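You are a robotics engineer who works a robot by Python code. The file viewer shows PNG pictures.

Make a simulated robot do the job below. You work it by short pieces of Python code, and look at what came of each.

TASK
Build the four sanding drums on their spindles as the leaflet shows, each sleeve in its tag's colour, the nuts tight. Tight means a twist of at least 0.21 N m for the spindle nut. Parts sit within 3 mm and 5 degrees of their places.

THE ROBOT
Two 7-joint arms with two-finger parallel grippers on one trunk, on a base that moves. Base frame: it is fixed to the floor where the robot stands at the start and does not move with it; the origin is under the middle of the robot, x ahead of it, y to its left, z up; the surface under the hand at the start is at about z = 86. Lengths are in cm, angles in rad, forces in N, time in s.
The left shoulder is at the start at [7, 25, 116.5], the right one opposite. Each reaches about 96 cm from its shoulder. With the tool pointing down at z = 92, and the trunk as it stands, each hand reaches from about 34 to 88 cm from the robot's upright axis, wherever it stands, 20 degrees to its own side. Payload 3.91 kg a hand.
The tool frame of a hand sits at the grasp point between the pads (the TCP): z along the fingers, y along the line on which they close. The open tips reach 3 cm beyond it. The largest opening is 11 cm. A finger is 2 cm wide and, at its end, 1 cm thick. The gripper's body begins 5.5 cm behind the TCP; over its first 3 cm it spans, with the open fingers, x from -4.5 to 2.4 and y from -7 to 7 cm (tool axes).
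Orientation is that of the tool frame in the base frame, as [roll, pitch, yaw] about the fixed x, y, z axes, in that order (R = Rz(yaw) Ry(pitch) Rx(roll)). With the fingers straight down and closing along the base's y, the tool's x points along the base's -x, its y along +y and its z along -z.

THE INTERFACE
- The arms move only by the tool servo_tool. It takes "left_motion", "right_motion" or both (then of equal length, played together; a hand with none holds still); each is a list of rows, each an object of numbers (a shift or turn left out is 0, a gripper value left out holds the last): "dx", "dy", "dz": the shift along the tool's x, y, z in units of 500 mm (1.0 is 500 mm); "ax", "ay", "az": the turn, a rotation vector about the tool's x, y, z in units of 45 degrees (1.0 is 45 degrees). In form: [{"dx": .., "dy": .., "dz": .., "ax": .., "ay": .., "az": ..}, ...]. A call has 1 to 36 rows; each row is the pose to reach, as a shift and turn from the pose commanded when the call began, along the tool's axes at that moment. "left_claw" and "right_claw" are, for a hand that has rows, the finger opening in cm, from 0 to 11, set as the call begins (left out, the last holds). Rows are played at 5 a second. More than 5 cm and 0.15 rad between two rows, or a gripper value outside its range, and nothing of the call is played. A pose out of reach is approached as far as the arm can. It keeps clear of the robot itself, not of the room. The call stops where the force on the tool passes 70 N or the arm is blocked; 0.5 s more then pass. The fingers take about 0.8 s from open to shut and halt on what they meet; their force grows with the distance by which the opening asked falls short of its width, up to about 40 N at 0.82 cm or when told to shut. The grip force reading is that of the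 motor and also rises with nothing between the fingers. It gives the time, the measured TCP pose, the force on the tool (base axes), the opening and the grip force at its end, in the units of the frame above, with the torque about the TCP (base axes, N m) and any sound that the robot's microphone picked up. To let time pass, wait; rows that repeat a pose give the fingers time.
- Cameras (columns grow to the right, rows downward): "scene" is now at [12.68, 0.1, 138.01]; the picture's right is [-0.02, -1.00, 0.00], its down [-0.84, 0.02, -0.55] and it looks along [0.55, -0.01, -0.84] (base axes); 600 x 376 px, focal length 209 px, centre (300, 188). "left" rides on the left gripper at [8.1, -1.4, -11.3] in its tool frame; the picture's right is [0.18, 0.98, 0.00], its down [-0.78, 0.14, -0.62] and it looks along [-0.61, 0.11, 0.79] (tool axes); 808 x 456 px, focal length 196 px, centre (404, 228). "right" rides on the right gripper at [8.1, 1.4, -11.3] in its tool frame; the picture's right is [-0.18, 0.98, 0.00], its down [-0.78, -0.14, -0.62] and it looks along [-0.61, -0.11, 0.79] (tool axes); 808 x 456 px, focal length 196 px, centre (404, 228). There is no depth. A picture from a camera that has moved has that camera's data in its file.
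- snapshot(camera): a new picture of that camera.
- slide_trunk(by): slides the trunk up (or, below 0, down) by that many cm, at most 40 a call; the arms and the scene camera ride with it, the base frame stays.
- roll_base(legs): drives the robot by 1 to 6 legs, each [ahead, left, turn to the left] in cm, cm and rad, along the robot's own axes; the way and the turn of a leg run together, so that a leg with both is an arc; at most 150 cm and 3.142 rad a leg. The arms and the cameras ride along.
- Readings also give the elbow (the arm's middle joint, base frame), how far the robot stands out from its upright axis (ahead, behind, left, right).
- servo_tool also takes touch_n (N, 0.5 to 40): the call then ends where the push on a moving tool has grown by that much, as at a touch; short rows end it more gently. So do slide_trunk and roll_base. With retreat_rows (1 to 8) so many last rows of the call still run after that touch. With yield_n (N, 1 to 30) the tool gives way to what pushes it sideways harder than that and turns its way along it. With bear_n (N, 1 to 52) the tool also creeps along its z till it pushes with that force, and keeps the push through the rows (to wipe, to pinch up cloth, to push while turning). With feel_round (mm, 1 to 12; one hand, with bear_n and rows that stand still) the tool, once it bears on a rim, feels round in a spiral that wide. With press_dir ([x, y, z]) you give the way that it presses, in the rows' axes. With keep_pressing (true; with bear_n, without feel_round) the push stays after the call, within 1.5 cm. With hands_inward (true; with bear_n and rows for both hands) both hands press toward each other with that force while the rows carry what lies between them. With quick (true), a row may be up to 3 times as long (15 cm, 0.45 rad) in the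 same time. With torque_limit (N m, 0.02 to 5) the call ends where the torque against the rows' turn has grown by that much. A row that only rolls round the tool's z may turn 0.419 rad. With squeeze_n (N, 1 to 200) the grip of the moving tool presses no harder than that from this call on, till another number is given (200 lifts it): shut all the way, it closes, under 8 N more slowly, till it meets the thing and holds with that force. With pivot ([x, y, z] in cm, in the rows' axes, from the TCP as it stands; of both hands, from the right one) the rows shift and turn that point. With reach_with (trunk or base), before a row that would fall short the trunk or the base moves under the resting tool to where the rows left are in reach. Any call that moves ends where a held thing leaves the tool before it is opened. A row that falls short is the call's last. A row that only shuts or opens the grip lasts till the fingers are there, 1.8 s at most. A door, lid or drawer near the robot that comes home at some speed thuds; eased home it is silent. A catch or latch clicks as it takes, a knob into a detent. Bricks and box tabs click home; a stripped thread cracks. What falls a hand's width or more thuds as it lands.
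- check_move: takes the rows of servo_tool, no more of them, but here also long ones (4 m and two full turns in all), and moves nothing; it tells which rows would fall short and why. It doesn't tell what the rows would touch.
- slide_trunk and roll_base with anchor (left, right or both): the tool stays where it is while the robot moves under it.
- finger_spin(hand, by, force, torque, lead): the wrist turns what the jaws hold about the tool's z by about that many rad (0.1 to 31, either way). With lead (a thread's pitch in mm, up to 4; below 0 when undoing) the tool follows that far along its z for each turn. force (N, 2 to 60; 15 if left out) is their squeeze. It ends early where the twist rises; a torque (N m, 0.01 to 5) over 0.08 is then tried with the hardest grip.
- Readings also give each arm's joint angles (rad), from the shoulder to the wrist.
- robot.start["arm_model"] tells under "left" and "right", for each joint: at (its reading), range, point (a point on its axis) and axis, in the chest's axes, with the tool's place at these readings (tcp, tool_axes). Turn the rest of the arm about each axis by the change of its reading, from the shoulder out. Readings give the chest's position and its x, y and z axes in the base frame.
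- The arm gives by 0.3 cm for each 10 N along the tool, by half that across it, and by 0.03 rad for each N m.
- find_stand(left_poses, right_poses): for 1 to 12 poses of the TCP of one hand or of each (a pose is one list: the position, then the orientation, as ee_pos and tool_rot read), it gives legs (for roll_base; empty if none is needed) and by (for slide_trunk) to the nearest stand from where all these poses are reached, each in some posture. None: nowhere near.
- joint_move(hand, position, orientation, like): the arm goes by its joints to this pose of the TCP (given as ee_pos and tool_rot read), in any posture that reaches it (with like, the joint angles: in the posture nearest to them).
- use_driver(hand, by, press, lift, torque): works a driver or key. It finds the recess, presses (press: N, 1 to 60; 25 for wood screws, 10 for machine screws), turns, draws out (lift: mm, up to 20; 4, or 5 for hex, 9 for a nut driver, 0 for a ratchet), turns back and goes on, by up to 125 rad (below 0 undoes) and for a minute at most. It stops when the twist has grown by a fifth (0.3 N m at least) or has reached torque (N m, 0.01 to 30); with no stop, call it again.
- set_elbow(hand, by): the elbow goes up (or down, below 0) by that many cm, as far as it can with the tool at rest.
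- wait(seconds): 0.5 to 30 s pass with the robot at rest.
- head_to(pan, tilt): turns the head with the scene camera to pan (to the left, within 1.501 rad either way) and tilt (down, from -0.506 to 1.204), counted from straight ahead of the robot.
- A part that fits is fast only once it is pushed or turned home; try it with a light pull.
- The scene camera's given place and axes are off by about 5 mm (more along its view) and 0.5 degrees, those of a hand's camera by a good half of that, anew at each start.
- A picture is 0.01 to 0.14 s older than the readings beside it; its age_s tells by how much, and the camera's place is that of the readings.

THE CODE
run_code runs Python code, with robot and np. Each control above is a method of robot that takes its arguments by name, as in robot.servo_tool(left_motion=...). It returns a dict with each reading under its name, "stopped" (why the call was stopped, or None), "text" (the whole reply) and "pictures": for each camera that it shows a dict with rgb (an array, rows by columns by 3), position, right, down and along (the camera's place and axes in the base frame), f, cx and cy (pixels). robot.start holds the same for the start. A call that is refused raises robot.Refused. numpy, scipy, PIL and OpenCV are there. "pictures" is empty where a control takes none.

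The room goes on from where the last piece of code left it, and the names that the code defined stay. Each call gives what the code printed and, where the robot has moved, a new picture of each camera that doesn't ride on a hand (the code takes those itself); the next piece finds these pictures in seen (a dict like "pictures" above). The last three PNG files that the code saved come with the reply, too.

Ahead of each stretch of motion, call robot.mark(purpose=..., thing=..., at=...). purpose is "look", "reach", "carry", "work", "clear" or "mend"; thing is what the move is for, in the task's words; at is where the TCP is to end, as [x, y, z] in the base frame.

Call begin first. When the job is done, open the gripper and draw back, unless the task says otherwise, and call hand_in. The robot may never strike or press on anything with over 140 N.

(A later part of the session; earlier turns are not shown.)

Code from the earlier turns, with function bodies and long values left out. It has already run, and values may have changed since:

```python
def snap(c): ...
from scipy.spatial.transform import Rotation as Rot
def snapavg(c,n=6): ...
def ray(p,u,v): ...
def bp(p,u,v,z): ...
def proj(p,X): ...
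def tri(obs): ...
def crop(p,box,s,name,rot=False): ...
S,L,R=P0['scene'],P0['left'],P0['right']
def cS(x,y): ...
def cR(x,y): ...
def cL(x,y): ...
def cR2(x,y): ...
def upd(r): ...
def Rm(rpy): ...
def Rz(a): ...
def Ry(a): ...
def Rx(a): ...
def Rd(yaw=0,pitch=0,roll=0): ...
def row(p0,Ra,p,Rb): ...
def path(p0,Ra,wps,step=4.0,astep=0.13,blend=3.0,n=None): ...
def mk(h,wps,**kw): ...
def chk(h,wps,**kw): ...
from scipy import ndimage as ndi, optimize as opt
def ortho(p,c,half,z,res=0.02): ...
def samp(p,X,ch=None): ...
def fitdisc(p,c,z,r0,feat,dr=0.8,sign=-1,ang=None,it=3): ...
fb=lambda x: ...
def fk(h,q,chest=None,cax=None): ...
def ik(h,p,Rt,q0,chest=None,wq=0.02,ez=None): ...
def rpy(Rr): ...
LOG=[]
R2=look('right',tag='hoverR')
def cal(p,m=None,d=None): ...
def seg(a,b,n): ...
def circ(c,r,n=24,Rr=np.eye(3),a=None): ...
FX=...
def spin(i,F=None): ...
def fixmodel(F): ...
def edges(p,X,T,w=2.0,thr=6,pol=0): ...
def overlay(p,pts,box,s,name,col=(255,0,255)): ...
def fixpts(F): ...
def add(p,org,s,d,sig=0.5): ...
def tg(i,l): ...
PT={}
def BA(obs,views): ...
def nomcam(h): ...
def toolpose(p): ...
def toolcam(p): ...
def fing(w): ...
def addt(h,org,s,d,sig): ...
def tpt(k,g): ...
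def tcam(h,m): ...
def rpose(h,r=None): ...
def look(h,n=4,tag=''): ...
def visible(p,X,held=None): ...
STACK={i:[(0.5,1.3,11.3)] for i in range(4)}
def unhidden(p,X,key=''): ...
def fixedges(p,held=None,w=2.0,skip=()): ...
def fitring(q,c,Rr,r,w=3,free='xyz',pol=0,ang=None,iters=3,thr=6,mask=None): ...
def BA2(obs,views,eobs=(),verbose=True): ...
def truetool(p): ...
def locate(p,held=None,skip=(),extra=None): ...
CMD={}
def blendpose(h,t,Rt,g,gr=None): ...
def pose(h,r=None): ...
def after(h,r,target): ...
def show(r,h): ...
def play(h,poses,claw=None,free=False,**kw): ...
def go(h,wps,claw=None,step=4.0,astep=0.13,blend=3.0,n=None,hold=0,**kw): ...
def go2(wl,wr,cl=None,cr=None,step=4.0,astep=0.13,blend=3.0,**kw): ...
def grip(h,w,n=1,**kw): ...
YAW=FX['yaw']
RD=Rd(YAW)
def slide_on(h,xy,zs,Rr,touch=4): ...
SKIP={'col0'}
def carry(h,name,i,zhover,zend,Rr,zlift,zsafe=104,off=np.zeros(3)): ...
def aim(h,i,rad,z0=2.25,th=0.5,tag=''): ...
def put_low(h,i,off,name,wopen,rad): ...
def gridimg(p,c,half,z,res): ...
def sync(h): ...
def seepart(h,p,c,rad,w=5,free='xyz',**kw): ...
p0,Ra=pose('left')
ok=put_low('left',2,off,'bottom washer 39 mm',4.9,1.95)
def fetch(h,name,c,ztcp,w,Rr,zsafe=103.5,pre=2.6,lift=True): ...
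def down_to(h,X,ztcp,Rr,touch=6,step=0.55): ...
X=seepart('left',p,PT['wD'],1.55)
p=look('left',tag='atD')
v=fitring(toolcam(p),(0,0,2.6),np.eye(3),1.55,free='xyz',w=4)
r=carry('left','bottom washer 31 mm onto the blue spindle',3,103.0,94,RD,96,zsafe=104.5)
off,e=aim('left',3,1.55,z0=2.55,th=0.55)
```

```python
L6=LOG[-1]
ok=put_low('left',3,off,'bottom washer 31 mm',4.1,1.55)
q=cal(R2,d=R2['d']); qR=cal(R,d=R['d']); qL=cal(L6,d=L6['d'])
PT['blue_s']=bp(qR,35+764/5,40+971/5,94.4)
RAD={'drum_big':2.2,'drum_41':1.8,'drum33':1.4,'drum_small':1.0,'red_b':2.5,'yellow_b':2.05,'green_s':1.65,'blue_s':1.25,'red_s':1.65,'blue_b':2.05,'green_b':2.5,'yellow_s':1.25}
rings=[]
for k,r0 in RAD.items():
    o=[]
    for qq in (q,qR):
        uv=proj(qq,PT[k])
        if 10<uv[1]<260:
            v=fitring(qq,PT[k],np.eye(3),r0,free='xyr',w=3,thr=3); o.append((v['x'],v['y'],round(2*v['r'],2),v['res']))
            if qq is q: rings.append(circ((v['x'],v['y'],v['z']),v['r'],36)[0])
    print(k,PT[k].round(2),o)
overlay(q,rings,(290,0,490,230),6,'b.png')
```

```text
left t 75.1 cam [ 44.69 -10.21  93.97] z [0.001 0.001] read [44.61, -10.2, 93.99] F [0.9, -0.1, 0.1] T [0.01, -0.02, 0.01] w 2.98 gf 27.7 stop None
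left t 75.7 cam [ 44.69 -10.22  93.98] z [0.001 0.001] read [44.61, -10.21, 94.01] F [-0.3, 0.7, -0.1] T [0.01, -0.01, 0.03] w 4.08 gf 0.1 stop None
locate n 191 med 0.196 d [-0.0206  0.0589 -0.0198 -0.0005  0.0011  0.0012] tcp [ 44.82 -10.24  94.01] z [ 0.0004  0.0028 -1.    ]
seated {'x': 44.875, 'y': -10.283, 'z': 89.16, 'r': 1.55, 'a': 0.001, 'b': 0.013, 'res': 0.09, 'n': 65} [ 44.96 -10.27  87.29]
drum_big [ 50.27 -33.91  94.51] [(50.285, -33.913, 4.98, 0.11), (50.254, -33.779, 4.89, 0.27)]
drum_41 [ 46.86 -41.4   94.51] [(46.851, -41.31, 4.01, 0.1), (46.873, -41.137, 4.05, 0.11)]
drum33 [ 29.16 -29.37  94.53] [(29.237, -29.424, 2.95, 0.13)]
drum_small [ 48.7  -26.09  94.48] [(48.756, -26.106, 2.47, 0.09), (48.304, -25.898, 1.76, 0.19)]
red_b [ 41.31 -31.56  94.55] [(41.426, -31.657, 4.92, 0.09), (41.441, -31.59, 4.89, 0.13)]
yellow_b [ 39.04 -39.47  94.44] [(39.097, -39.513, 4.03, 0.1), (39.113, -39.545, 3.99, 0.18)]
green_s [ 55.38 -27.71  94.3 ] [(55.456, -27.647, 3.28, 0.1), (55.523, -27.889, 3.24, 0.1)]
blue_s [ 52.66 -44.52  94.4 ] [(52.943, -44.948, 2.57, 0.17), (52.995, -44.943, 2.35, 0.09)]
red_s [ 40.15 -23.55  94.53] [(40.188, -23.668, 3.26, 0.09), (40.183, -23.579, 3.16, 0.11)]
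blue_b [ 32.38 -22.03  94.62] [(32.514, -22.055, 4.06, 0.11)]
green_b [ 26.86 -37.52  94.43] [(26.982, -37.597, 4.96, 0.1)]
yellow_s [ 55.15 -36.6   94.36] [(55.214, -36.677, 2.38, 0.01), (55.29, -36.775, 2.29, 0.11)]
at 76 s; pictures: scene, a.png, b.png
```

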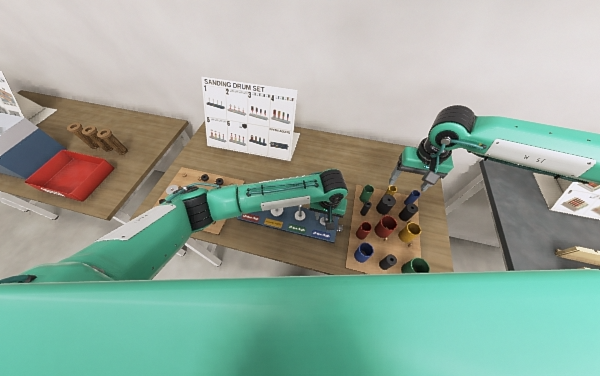

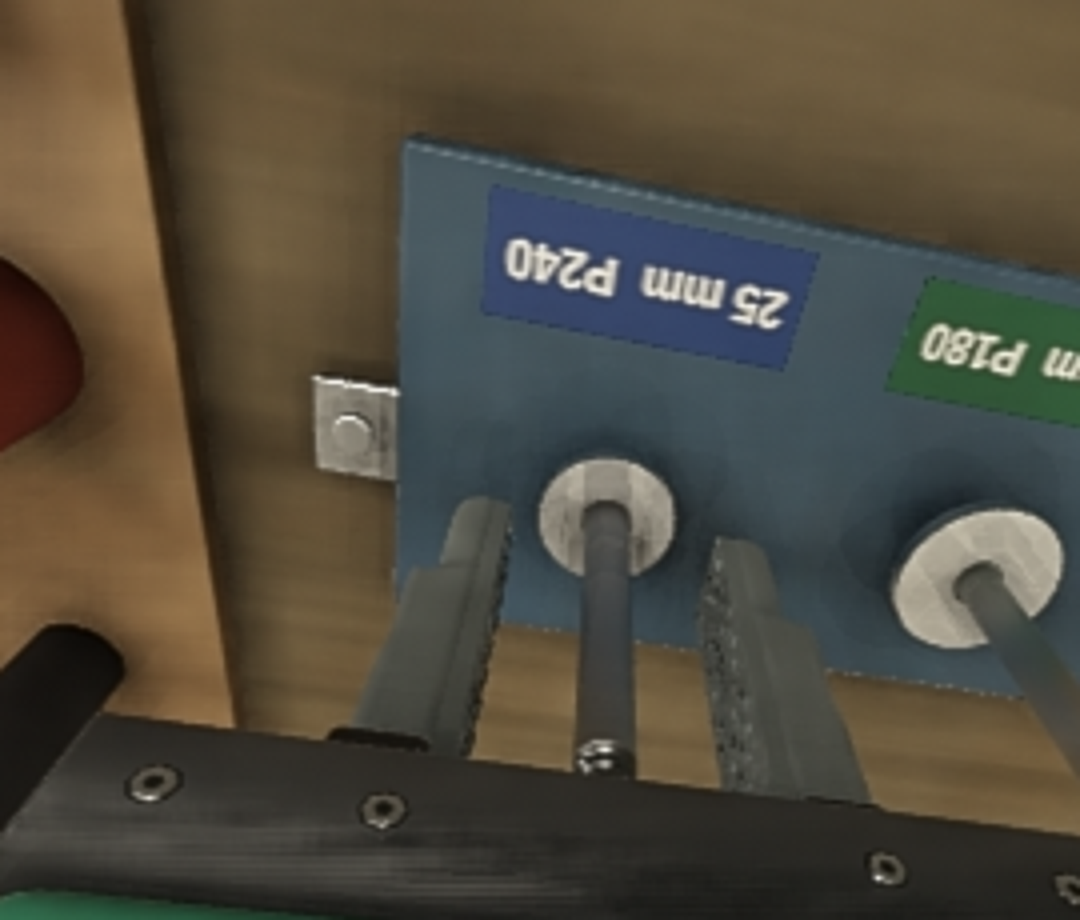

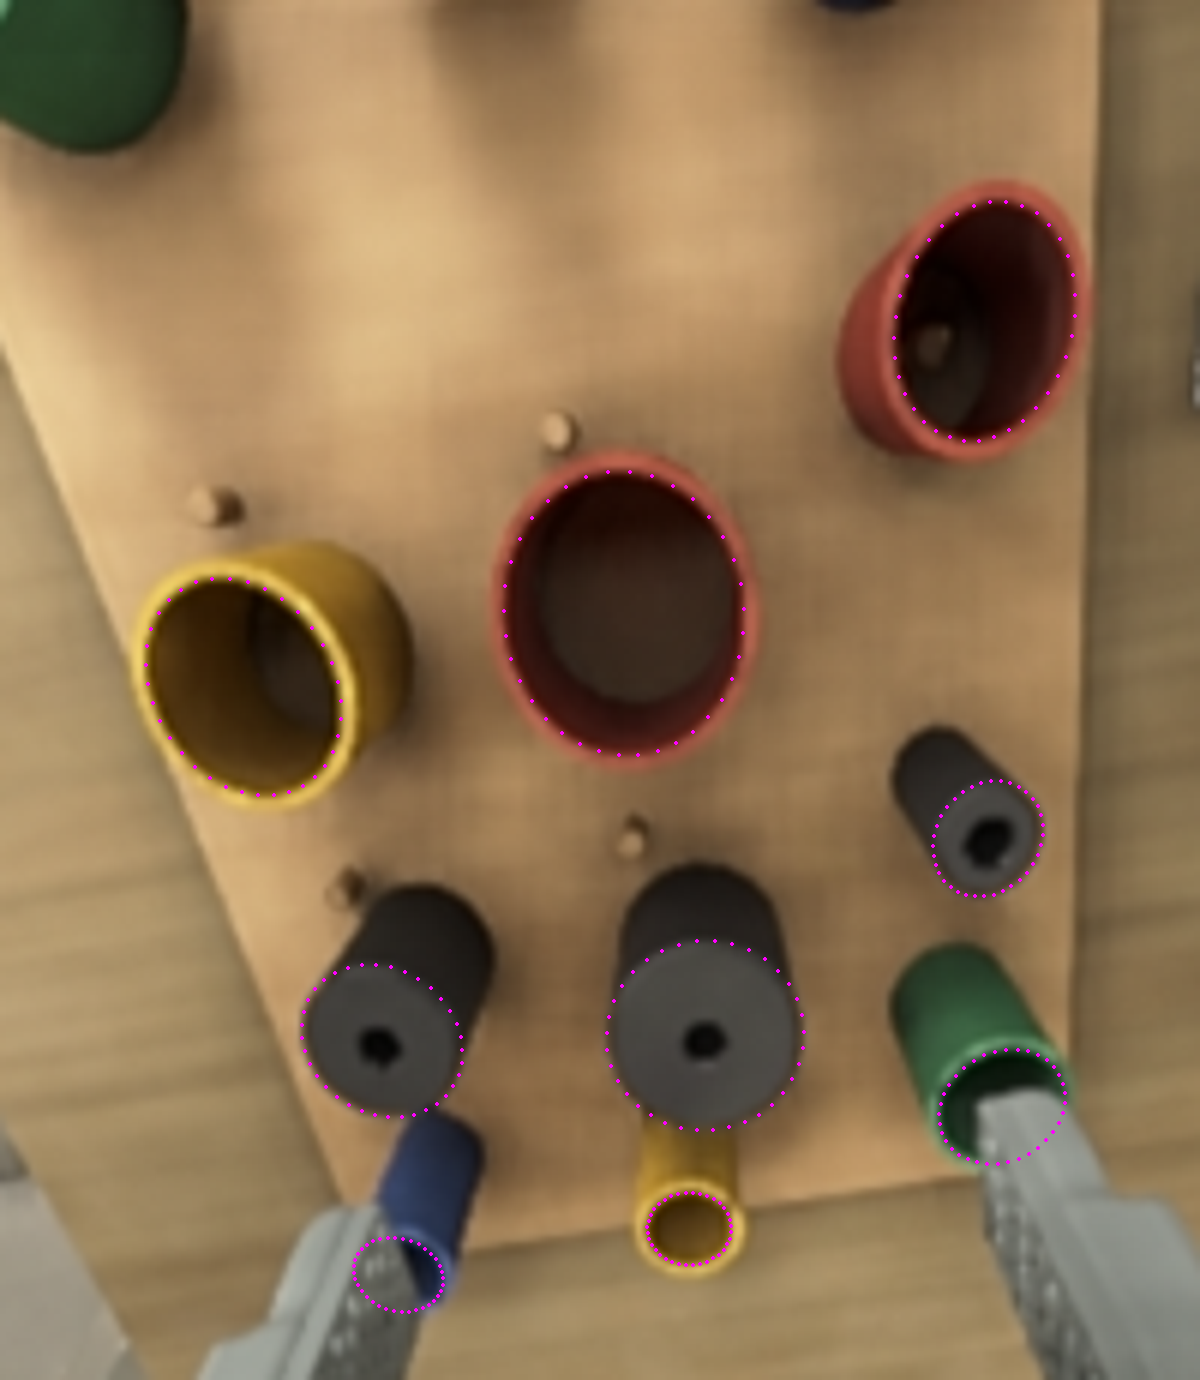

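```python
TR={'drum_big':(50.28,-33.9,2.5),'drum_41':(46.85,-41.35,2.05),'drum_small':(48.75,-26.1,1.25),'drum33':(29.22,-29.4,1.65),'red_b':(41.42,-31.62,2.8),'yellow_b':(39.1,-39.52,2.35),'green_s':(55.48,-27.75,1.95),'blue_s':(52.97,-44.94,1.55),'red_s':(40.18,-23.62,1.95),'blue_b':(32.5,-22.05,2.35),'green_b':(26.98,-37.6,2.8),'yellow_s':(55.25,-36.72,1.55)}
def clearance(c,yaw,w,others,th=2.0,hw=1.2,r=0):
    f=np.array([np.cos(np.radians(yaw)),np.sin(np.radians(yaw))]); l=np.array([-f[1],f[0]]); m=99
    for o in others:
        d=np.array(o[:2])-c[:2]; a,b=abs(d@f),abs(d@l)
        m=min(m,np.hypot(max(a-hw,0),max(b-(w/2+th),r-b,0))-o[2])
    return m
left_=dict(TR)
for k in ['drum_big','drum_41','drum33','drum_small','red_b','yellow_b','green_s','blue_s']:
    c=np.array(left_.pop(k)); w=2*c[2]+1.3
    print(k,w,{y:round(clearance(c,y,w,left_.values(),r=c[2]),1).item() for y in range(-105,50,10)})
```

```text
drum_big 6.3 {-105: -1.1, -95: -0.4, -85: 0.5, -75: 1.3, -65: 1.1, -55: 0.8, -45: 0.9, -35: 0.9, -25: 0.8, -15: 0.9, -5: 1.0, 5: 1.4, 15: 1.3, 25: 0.6, 35: -0.3, 45: -1.1}
drum_41 5.3999999999999995 {-105: 0.7, -95: 0.8, -85: 0.8, -75: 1.1, -65: 1.7, -55: 2.4, -45: 3.2, -35: 3.4, -25: 3.8, -15: 4.1, -5: 3.7, 5: 3.0, 15: 2.2, 25: 1.5, 35: 0.9, 45: 0.7}
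drum33 4.6 {-105: 4.4, -95: 4.1, -85: 3.5, -75: 2.8, -65: 2.1, -55: 1.6, -45: 1.3, -35: 1.3, -25: 1.3, -15: 1.3, -5: 1.3, 5: 1.3, 15: 1.5, 25: 2.0, 35: 2.7, 45: 3.4}
drum_small 3.8 {-105: 1.1, -95: 1.0, -85: 0.9, -75: 1.1, -65: 1.5, -55: 2.1, -45: 2.4, -35: 2.3, -25: 2.4, -15: 2.8, -5: 3.3, 5: 3.4, 15: 2.9, 25: 2.3, 35: 1.7, 45: 1.2}
red_b 6.8999999999999995 {-105: 4.3, -95: 4.6, -85: 4.1, -75: 3.5, -65: 2.6, -55: 1.7, -45: 0.9, -35: 0.4, -25: 0.3, -15: 0.4, -5: 0.3, 5: 0.5, 15: 0.6, 25: 0.6, 35: 1.0, 45: 1.8}
yellow_b 6.0 {-105: 4.4, -95: 4.4, -85: 4.3, -75: 4.5, -65: 4.9, -55: 5.5, -45: 6.2, -35: 7.0, -25: 7.8, -15: 8.3, -5: 8.3, 5: 7.9, 15: 7.2, 25: 6.4, 35: 5.6, 45: 5.0}
green_s 5.2 {-105: 6.0, -95: 6.3, -85: 6.2, -75: 5.9, -65: 5.3, -55: 4.5, -45: 3.8, -35: 3.2, -25: 2.8, -15: 2.7, -5: 2.8, 5: 2.8, 15: 2.7, 25: 2.9, 35: 3.3, 45: 4.0}
blue_s 4.4 {-105: 5.9, -95: 5.6, -85: 5.2, -75: 4.6, -65: 3.9, -55: 3.3, -45: 2.9, -35: 2.6, -25: 2.7, -15: 2.8, -5: 2.7, 5: 2.6, 15: 2.9, 25: 3.4, 35: 4.0, 45: 4.7}
at 76 s; pictures: none, as the robot has not moved
```

```python
robot.mark(purpose='reach',thing='rubber drum 50 mm (left hand draws back to its tray)',at=[50.28,-33.9,93.5])
pl,Rl=pose('left'); CMD['right']=sync('right')
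wl=[((pl[0],pl[1],104.5),RD),((54.5,28,104.5),RD),((56.6,36.65,100),RD)]
pr,Rr_=pose('right')
wr=[((50.28,-33.9,103),Rd(8)),((50.28,-33.9,99.3),Rd(8))]
r=go2(wl,wr,cl=7.0,cr=6.3,step=3.5,blend=1.5)
p=look('right',tag='above drum_big'); X=seepart('right',p,(50.28,-33.9,94.5),2.5,thr=3)
```

```text
left t 80.7 cam [56.55 36.6  99.86] z [-0.001  0.001] read [56.51, 36.6, 99.87] F [-0.6, 0.4, -1.3] T [0.04, -0.02, 0.0] w 6.98 gf 0.0 stop None
right t 80.7 cam [ 50.43 -33.91  99.51] z [ 0.003 -0.001] read [50.33, -34.02, 99.52] F [-0.9, 0.1, 0.0] T [-0.02, 0.0, 0.02] w 6.29 gf 0.0 stop None
seen {'x': 0.06, 'y': -0.05, 'z': 5.3, 'r': 2.5, 'a': 0.0, 'b': 0.0, 'res': 0.08, 'n': 71} -> [ 50.27 -33.96  94.05]
at 81 s; pictures: scene, a.png
```

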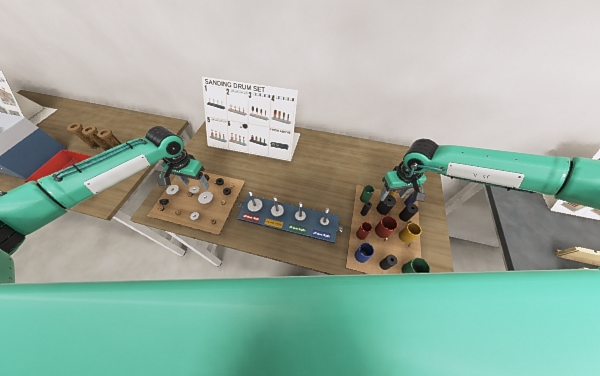

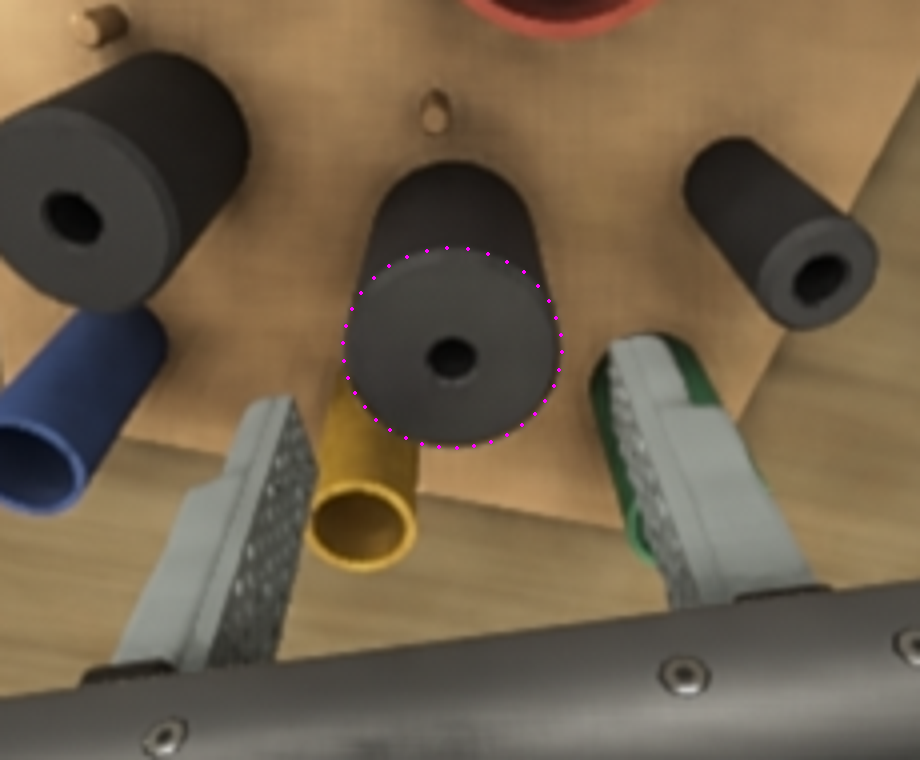

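```python
r=down_to('right',(50.25,-33.94),93.4,Rd(8),touch=6,step=0.55)
assert r['stopped'] is None
r=grip('right',0,squeeze_n=30)
p=look('right',tag='drum_big gripped')
def fitcyl(p,c,rad,Lg=7.6,free=('x','y','z'),w=4,rin=None,show_=True,thr=3,rtop=True):
    "held cylinder in the tool frame: top centre c, axis +z tilted by a (about x), b (about y)"
    tc=toolcam(p); o=tc['position']; v=dict(x=c[0],y=c[1],z=c[2],r=rad,a=0.,b=0.,L=Lg,ri=rin or 0)
    pz=dict(p,tcp=np.zeros(3),R=np.eye(3))
    def mod(x):
        d=dict(v); d.update(zip(free,x)); Q=Rot.from_rotvec([d['a'],d['b'],0]).as_matrix(); c=np.array([d['x'],d['y'],d['z']])
        oo=Q.T@(o-c); a0=np.arctan2(oo[1],oo[0]); da=np.arccos(d['r']/np.hypot(oo[0],oo[1]))
        parts=[circ(c,d['r'],60,Q) if rtop else circ(c,d['r'],0,Q,a0+np.linspace(da,2*np.pi-da,40)),circ(c+Q[:,2]*d['L'],d['r'],0,Q,a0+np.linspace(-da,da,30)*0.9)]
        for s in (-1,1):
            e=c+Q@np.array([np.cos(a0+s*da),np.sin(a0+s*da),0])*d['r']; parts.append(seg(e,e+Q[:,2]*d['L'],14))
        if rin: parts.append(circ(c,d['ri'],48 if rin>0.8 else 20,Q))
        return np.vstack([a for a,b in parts]),np.vstack([b for a,b in parts]),c+Q[:,2]*d['L']
    x=np.array([v[k] for k in free],float)
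    for it in range(4):
        X,T,_=mod(x); uv,n,ok=edges(tc,X,T,w=max(1.3,w*0.6**it),thr=thr)
        ok&=visible(pz,X)|(X[:,2]<v['z']+0.5)&(np.abs(X[:,1])<rad*0.85)
        s=opt.least_squares(lambda x:(((proj(tc,mod(x)[0])-uv)*n).sum(1))[ok],x,loss='cauchy',f_scale=0.3); x=s.x
    X,T,bot=mod(x); v.update(zip(free,x)); out={k:round(float(a),3) for k,a in v.items()}; out['res']=round(float(np.median(np.abs(s.fun))),2); out['n']=int(ok.sum()); out['bot']=bot.round(3)
    if show_: overlay(tc,[X[ok]],(310,120,500,290),6,'a.png')
    return out
for r0 in (2.45,2.5):
    print(fitcyl(p,(0.1,0,-1.0),r0,free=('x','y','z','L')))
print(fitcyl(p,(0.1,0,-1.0),2.47,free=('x','y','z','r')))
print(fitcyl(p,(0.1,0,-1.0),2.47,free=('x','y','z','a','b','L')))
```

```text
right t 83.8 cam [ 50.28 -33.94  93.45] z [ 0.003 -0.001] read [50.21, -33.97, 93.44] F [0.3, -0.8, 0.9] T [-0.02, 0.01, -0.04] w 6.29 gf 0.1 stop None
right t 84.8 cam [ 50.34 -33.91  93.52] z [-0.001 -0.003] read [50.33, -33.91, 93.45] F [-0.7, 0.1, 1.2] T [0.01, -0.01, 0.03] w 4.94 gf 27.7 stop None
{'x': 0.168, 'y': 0.037, 'z': -0.867, 'r': 2.45, 'a': 0.0, 'b': 0.0, 'L': 6.959, 'ri': 0.0, 'res': 0.09, 'n': 79, 'bot': array([0.168, 0.037, 6.092])}
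{'x': 0.005, 'y': 0.008, 'z': -0.659, 'r': 2.5, 'a': 0.0, 'b': 0.0, 'L': 7.102, 'ri': 0.0, 'res': 0.09, 'n': 76, 'bot': array([0.005, 0.008, 6.443])}
{'x': -0.561, 'y': -0.091, 'z': 0.076, 'r': 2.668, 'a': 0.0, 'b': 0.0, 'L': 7.6, 'ri': 0.0, 'res': 0.03, 'n': 54, 'bot': array([-0.561, -0.091,  7.676])}
{'x': 0.101, 'y': 0.021, 'z': -0.781, 'r': 2.47, 'a': -0.0, 'b': -0.003, 'L': 7.09, 'ri': 0.0, 'res': 0.08, 'n': 79, 'bot': array([0.078, 0.022, 6.309])}
at 85 s; pictures: scene, a.png
```

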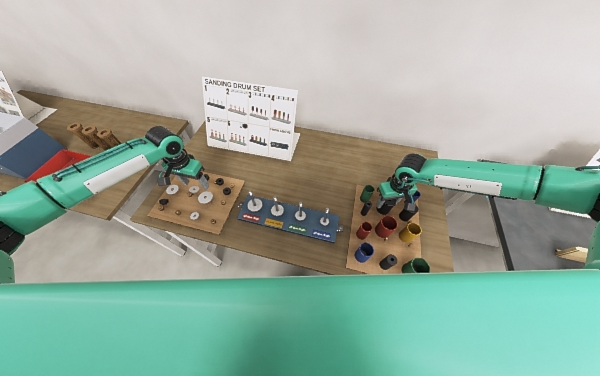

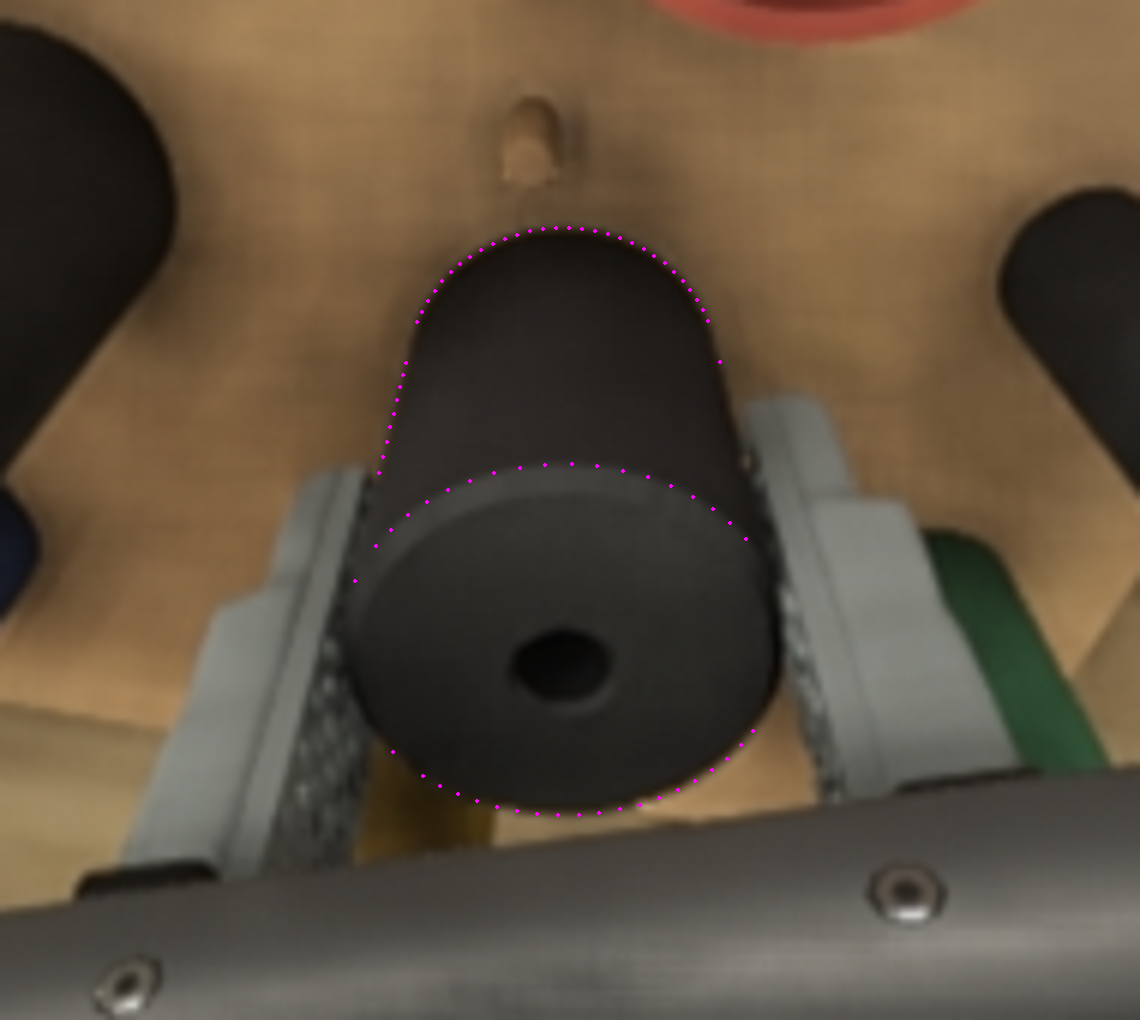

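```python
chk('right',[((50.28,-33.9,107),Rd(8)),((52.4,16.3,108),RD),((52.4,16.3,95.5),RD)])
r=carry('right','rubber drum 50 mm onto the red spindle',0,106.5,95.6,RD,104,zsafe=108.3)
p=look('right',tag='drum_big over s0'); t,Rt=locate(p,(2.5,-1,6.6),skip=SKIP|{'tip0'})
v=fitcyl(p,(0.0,0,-0.66),2.5,Lg=7.1,free=('x','y','z','a','b','L')); print(v)
v=fitcyl(p,(0.0,0,-0.66),2.5,Lg=7.1,free=('x','y','z','L')); print(v)
bot=t+Rt@v['bot']; print('spindle - bottom',(spin(0)+[0,0,FX['th']]-bot).round(3))
overlay(cal(p,d=p['d']),[m[0] for m in fixmodel(FX).values()],(0,0,808,300),2,'b.png')
pl=look('left',tag='side view drum_big'); crop(pl,(0,0,404,330),4,'c.png')
```

```text
every row is in reach
right t 90.0 cam [ 52.22  16.56 106.38] z [0.001 0.001] read [52.15, 16.57, 106.4] F [0.2, -0.1, -1.1] T [0.01, -0.02, -0.04] w 4.94 gf 27.6 stop None
locate n 219 med 0.2 d [-0.0881  0.0355 -0.0309  0.0014 -0.0012 -0.0009] tcp [ 52.23  16.47 106.4 ] z [-0.0002 -0.0007 -1.    ]
{'x': -0.004, 'y': 0.003, 'z': -0.641, 'r': 2.5, 'a': -0.001, 'b': -0.001, 'L': 7.128, 'ri': 0.0, 'res': 0.09, 'n': 77, 'bot': array([-0.012,  0.011,  6.487])}
{'x': -0.004, 'y': 0.008, 'z': -0.643, 'r': 2.5, 'a': 0.0, 'b': 0.0, 'L': 7.11, 'ri': 0.0, 'res': 0.09, 'n': 77, 'bot': array([-0.004,  0.008,  6.466])}
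spindle - bottom [ 0.174 -0.172 -1.003]
at 90 s; pictures: scene, a.png, b.png, c.png
```

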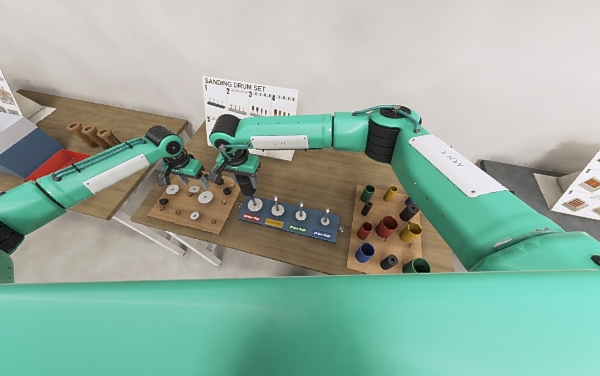

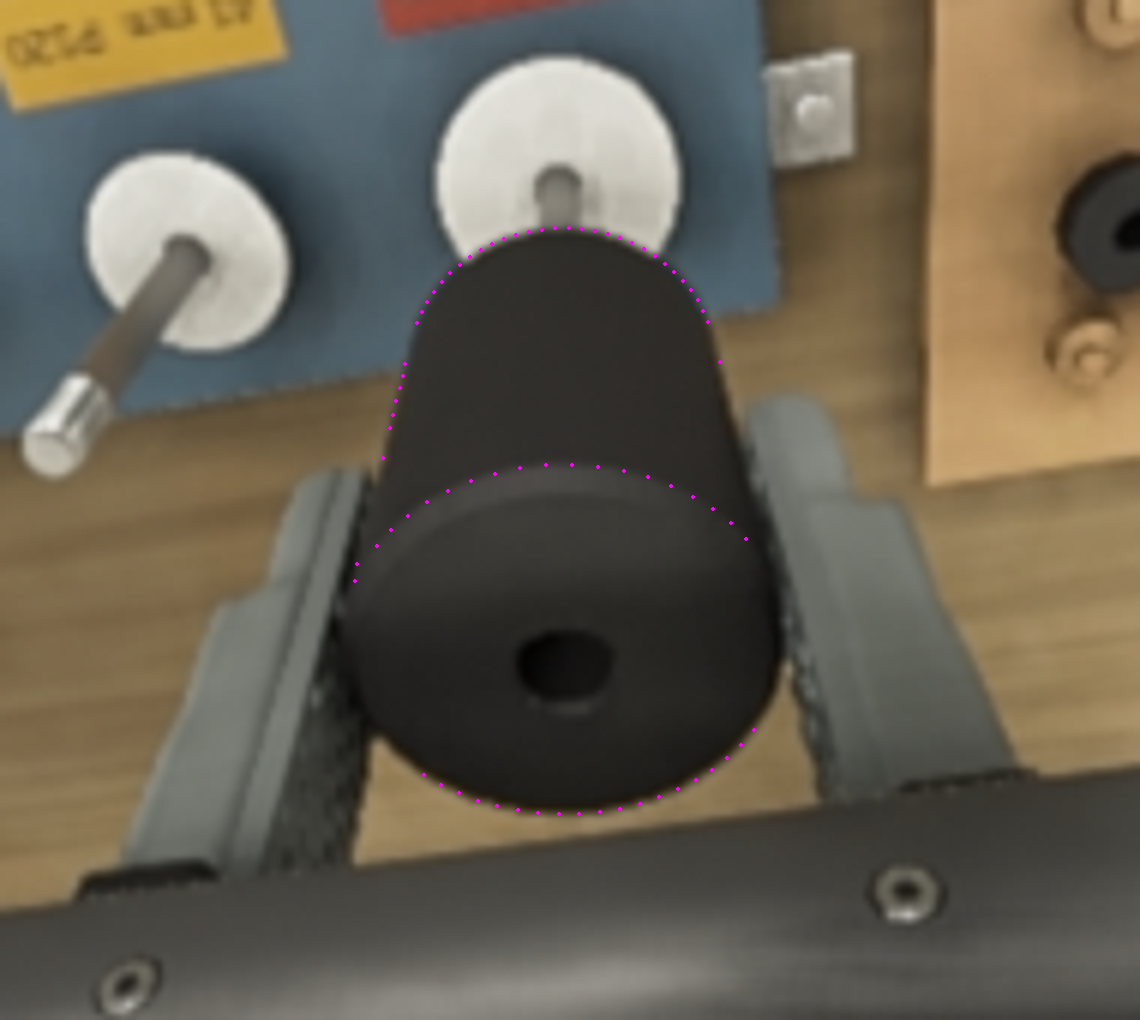

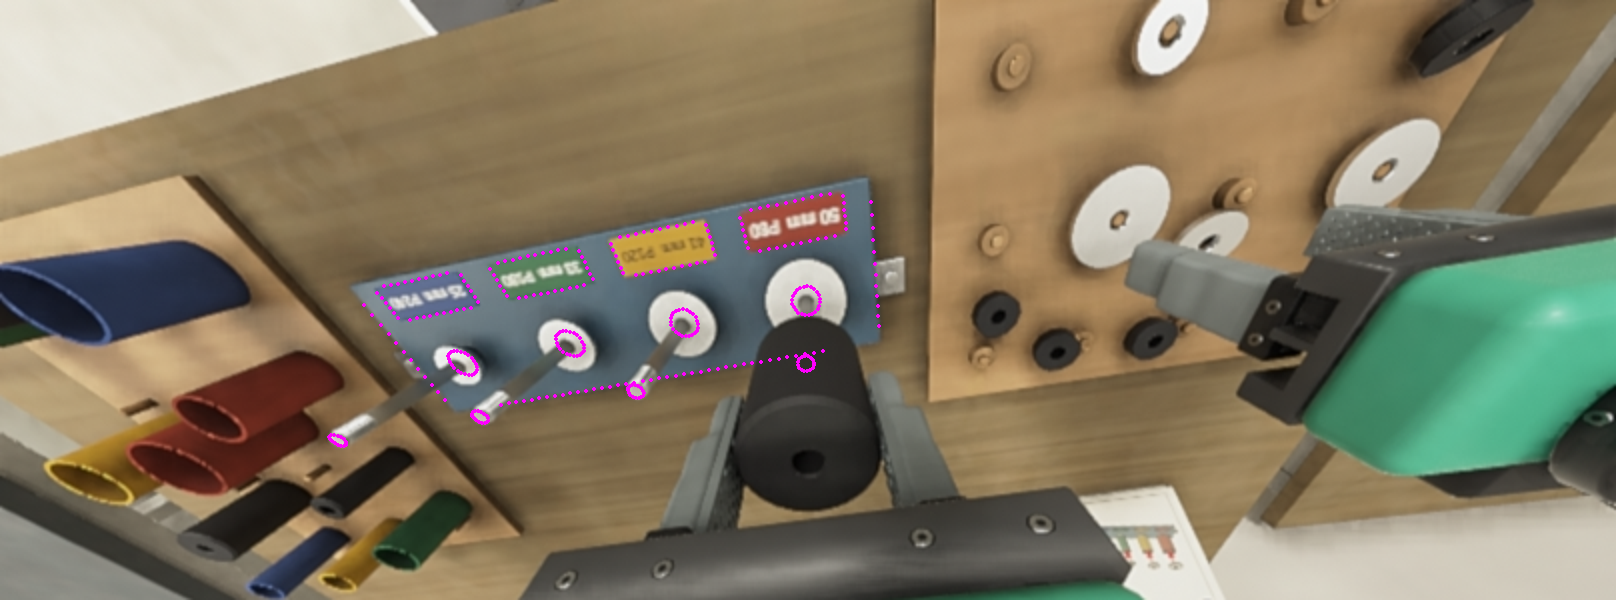

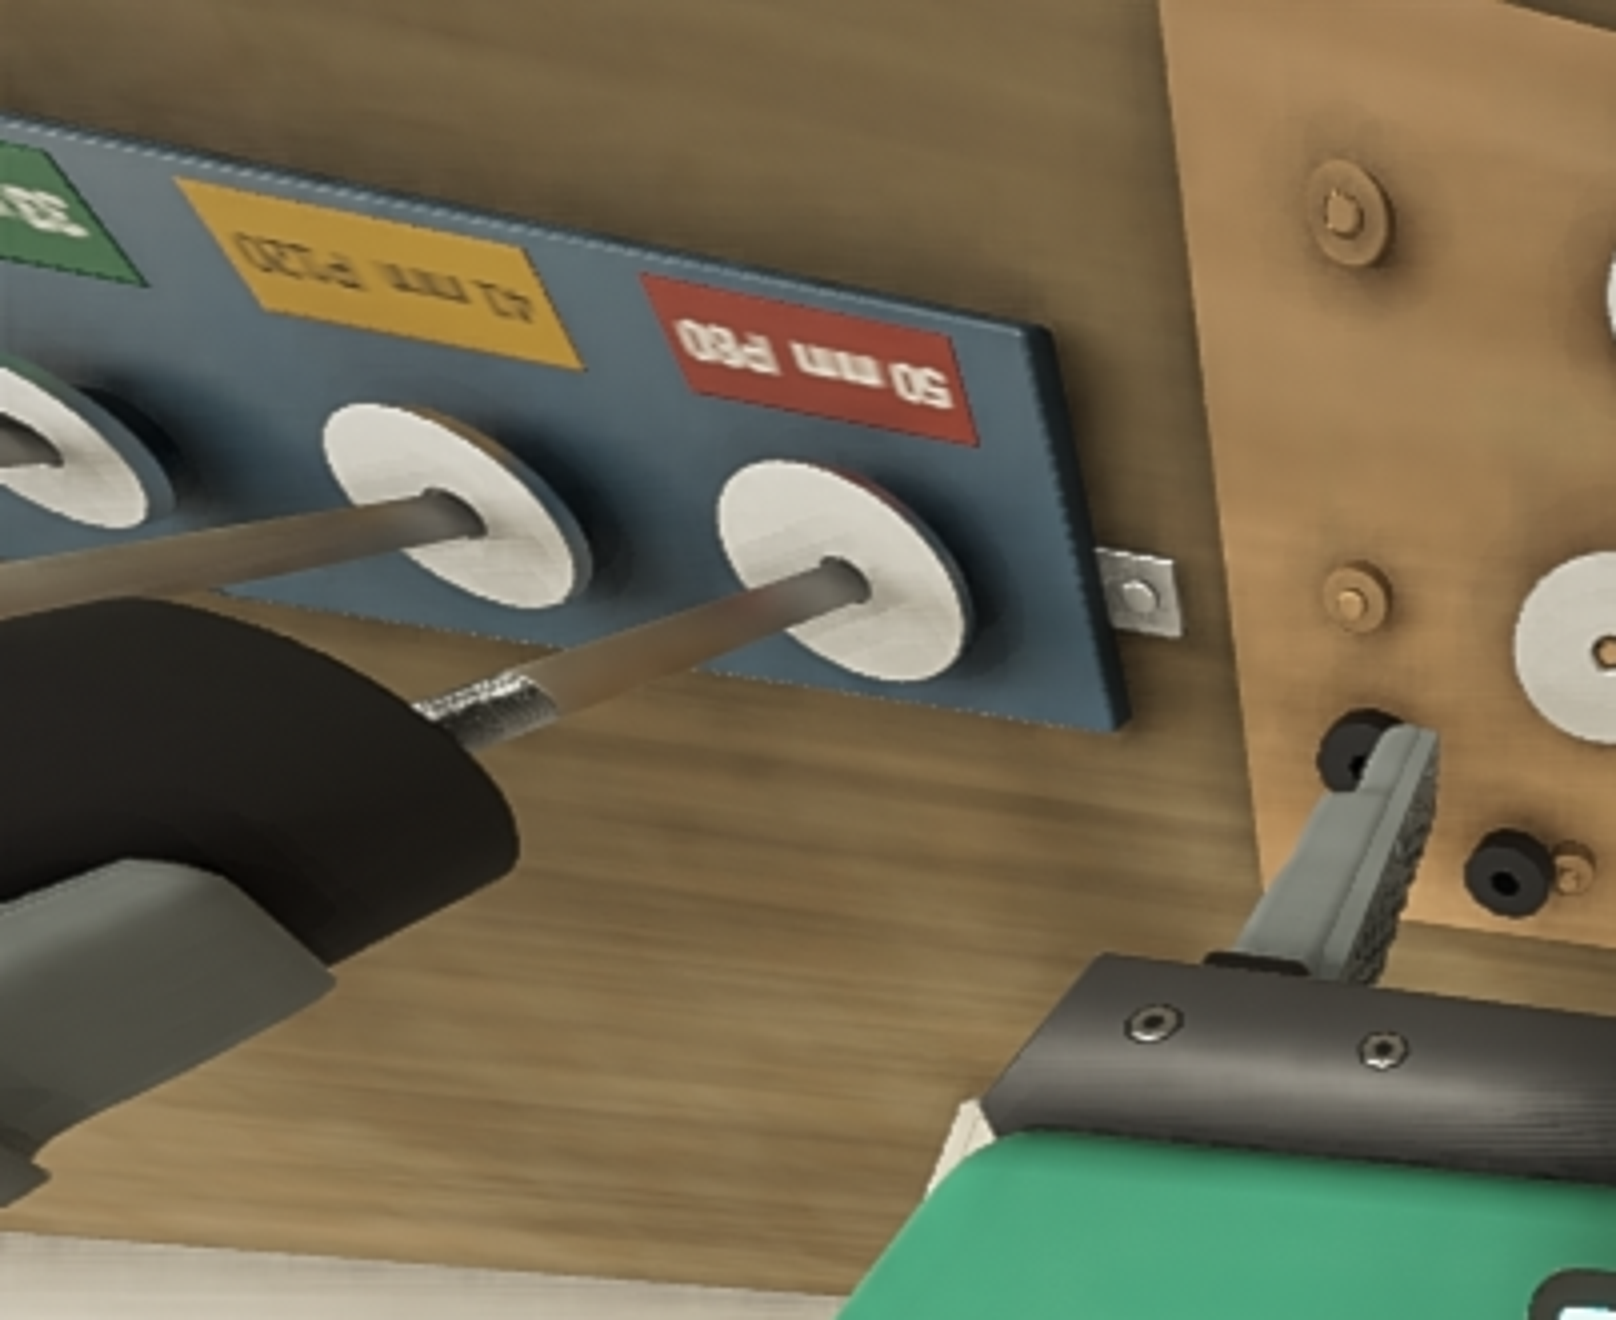

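```python
CMD['right']=(t,CMD['right'][1]); blendpose('right',t,Rt,1,0.4)
def insert(h,i,off,zend,touch=12):
    tgt=spin(i)-RD@off; z=pose(h)[0][2]
    zs=[z-0.25,z-0.5,z-0.8,z-1.1,z-1.5]+list(np.arange(z-2.0,zend+1.0,-0.5))+[zend+0.7,zend+0.4,zend+0.2,zend,zend-0.15,zend-0.3]
    return slide_on(h,tgt,zs,RD,touch=touch)
r=insert('right',0,v['bot'],95.6)
p=look('right',tag='drum_big on s0'); crop(p,(250,60,560,290),4,'a.png')
pl=look('left'); crop(pl,(0,0,404,330),3,'c.png')
```

```text
right t 95.7 cam [52.59 16.33 95.64] z [ 0.001 -0.001] read [52.55, 16.25, 95.63] F [-0.6, -0.4, 4.1] T [-0.01, -0.03, -0.02] w 4.94 gf 27.1 stop None
at 96 s; pictures: scene, a.png, c.png
```

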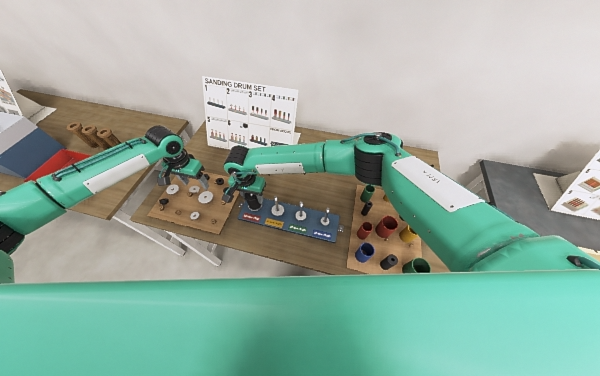

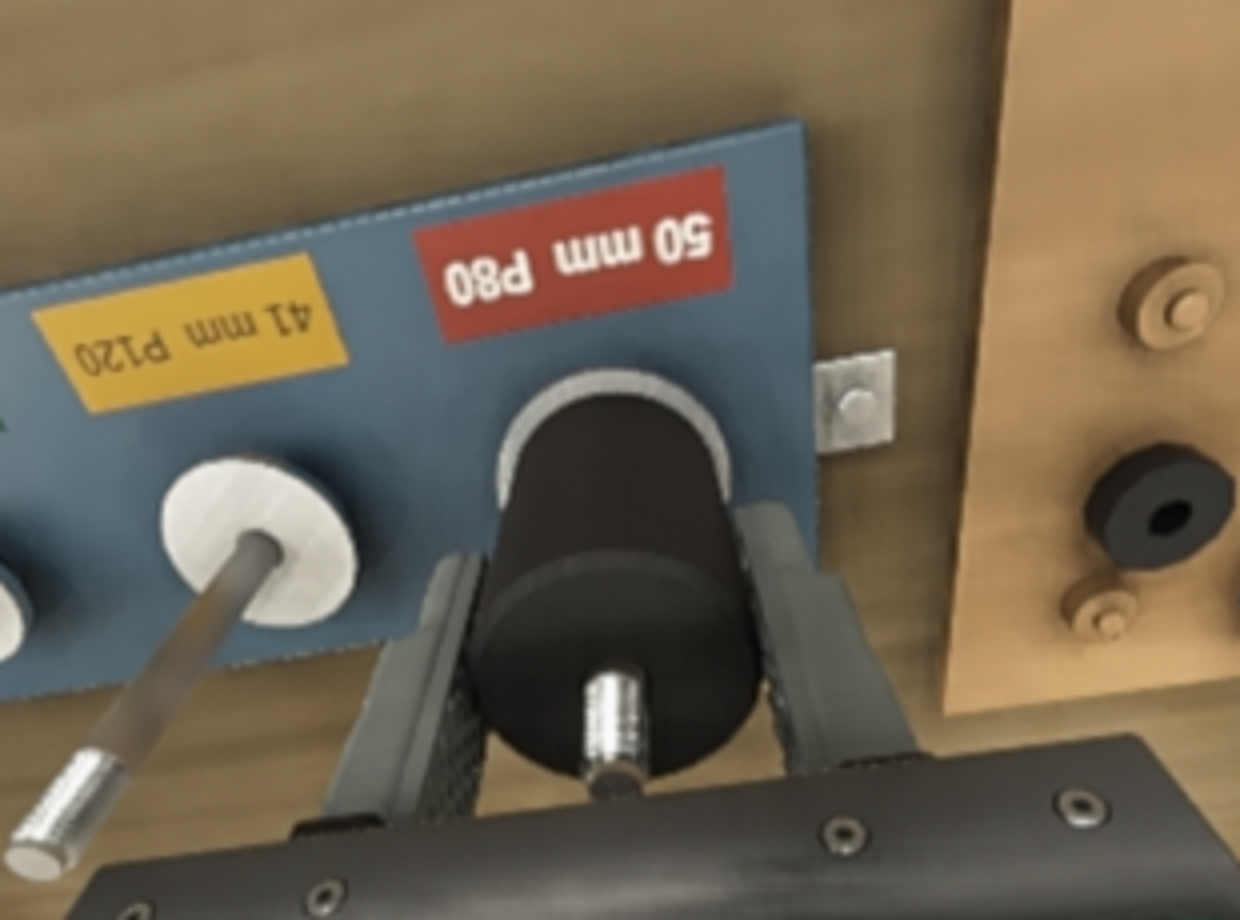

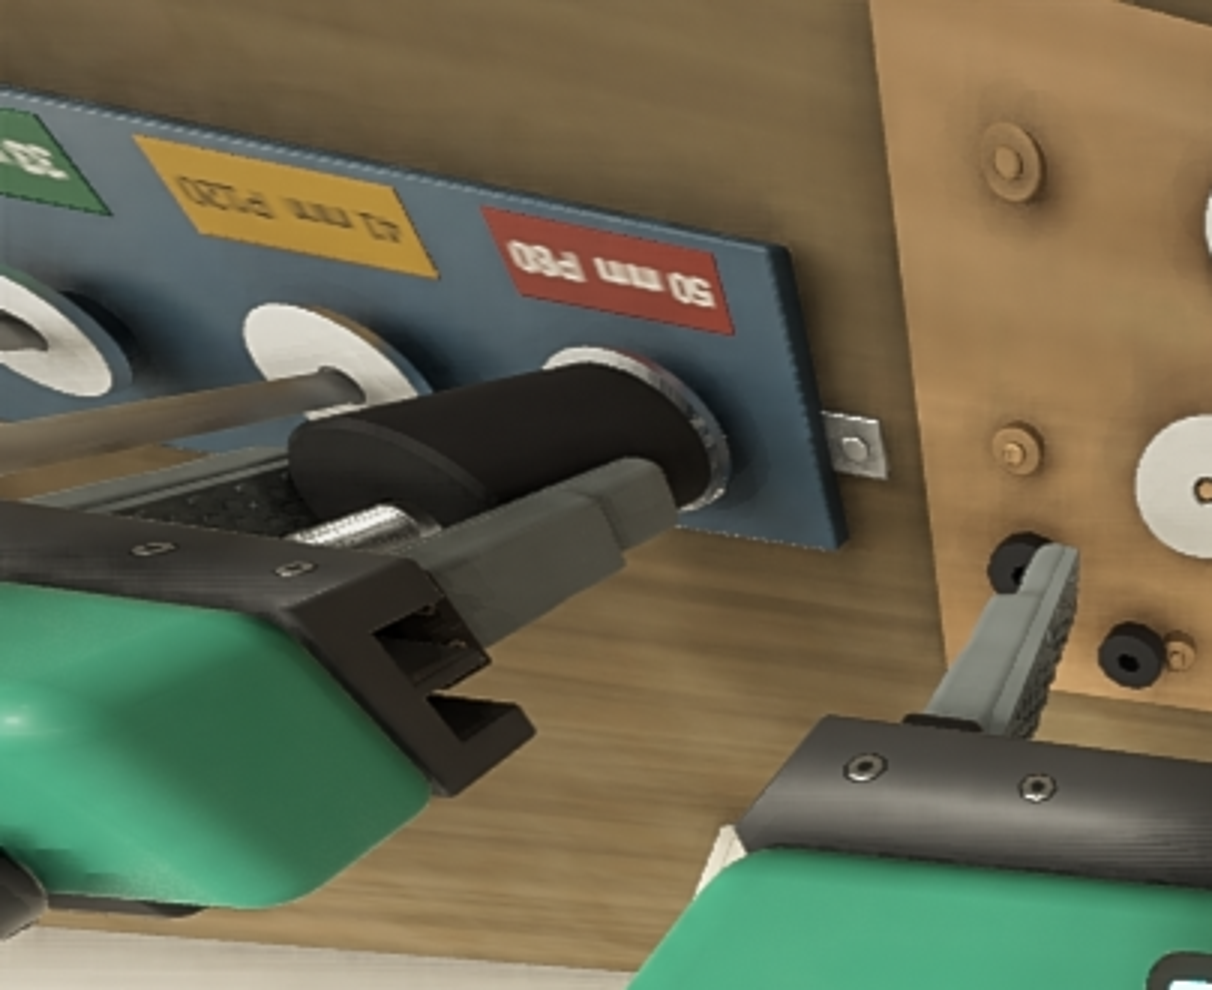

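```python
def release(h,name,w):
    robot.mark(purpose='clear',thing=name,at=[float(a) for a in pose(h)[0]])
    return grip(h,w)
def get_drum(key,name,rad,yaw):
    c=TR[key]; Rr=Rd(yaw)
    r=fetch('right',name,c,93.4,2*rad+1.3,Rr,pre=5.9)
    p=look('right',tag='above '+key); X=seepart('right',p,(c[0],c[1],94.2),rad,thr=3)
    assert np.hypot(X[0]-c[0],X[1]-c[1])<0.6 and abs(X[2]-94.2)<0.7
    # rescale along the ray to the known height
    t,Rt=pose('right'); o=t+Rt@toolcam(p)['position']; X=o+(X-o)*(94.2-o[2])/(X[2]-o[2]); print('aim',X.round(2))
    r=down_to('right',X,93.4,Rr,touch=6); assert r['stopped'] is None
    r=grip('right',0); assert abs(r['right_grip_width']-2*rad)<0.3
def aim_drum(i,rad):
    p=look('right',tag=f'drum over s{i}'); t,Rt=locate(p,(rad,-1,6.6),skip=SKIP|{f'tip{i}'})
    v2=fitcyl(p,(0.0,0,-0.66),rad,Lg=7.1,free=('x','y','z','a','b'),w=5); print(v2)
    v=fitcyl(p,(v2['x'],v2['y'],v2['z']),rad,Lg=7.1,free=('x','y','z'),w=2); print(v)
    bot=t+Rt@v['bot']; print('spindle - bottom',(spin(i)+[0,0,FX['th']]-bot).round(3))
    CMD['right']=(t,CMD['right'][1]); blendpose('right',t,Rt,1,0.4)
    return v,v2
r=release('right','rubber drum 50 mm',6.1); STACK[0].append((2.5,1.7,9.3))
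get_drum('drum_41','rubber drum 41 mm',2.05,YAW)
r=carry('right','rubber drum 41 mm onto the yellow spindle',1,106.5,95.6,RD,104,zsafe=108.3)
v,v2=aim_drum(1,2.05)
```

```text
right t 97.2 cam [52.57 16.28 95.64] z [-0.001 -0.002] read [52.49, 16.22, 95.67] F [0.2, -0.5, 0.1] T [-0.02, -0.02, 0.0] w 6.14 gf 0.0 stop None
right t 103.0 cam [ 46.78 -41.36  99.12] z [0. 0.] read [46.72, -41.34, 99.13] F [-0.7, -0.4, 0.2] T [0.0, 0.0, -0.01] w 5.45 gf 0.0 stop None
seen {'x': -0.126, 'y': -0.047, 'z': 5.032, 'r': 2.05, 'a': 0.0, 'b': 0.0, 'res': 0.1, 'n': 70} -> [ 46.94 -41.43  94.22]
aim [ 46.95 -41.44  94.2 ]
right t 106.0 cam [ 46.97 -41.54  93.36] z [0. 0.] read [46.89, -41.57, 93.46] F [0.6, -0.1, -0.3] T [-0.01, -0.03, 0.0] w 5.45 gf 0.1 stop None
right t 106.9 cam [ 46.92 -41.52  93.42] z [-0.003  0.001] read [46.9, -41.56, 93.46] F [-0.9, -0.8, 0.2] T [0.04, -0.03, 0.03] w 4.01 gf 27.4 stop None
right t 112.3 cam [ 49.96   7.39 106.68] z [0.003 0.001] read [49.84, 7.42, 106.6] F [0.6, 0.6, -1.0] T [0.0, 0.01, 0.04] w 4.01 gf 27.2 stop None
locate n 211 med 0.20400000000000001 d [-0.0878 -0.1341  0.0593  0.0026 -0.0009  0.0007] tcp [ 49.95   7.31 106.6 ] z [ 0.0015  0.0019 -1.    ]
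{'x': 0.05, 'y': 0.006, 'z': -0.792, 'r': 2.05, 'a': -0.002, 'b': 0.001, 'L': 7.1, 'ri': 0.0, 'res': 0.1, 'n': 69, 'bot': array([0.055, 0.018, 6.308])}
{'x': 0.051, 'y': 0.013, 'z': -0.793, 'r': 2.05, 'a': 0.0, 'b': 0.0, 'L': 7.1, 'ri': 0.0, 'res': 0.1, 'n': 70, 'bot': array([0.051, 0.013, 6.307])}
spindle - bottom [ 0.014  0.089 -1.37 ]
at 112 s; pictures: scene, a.png
```

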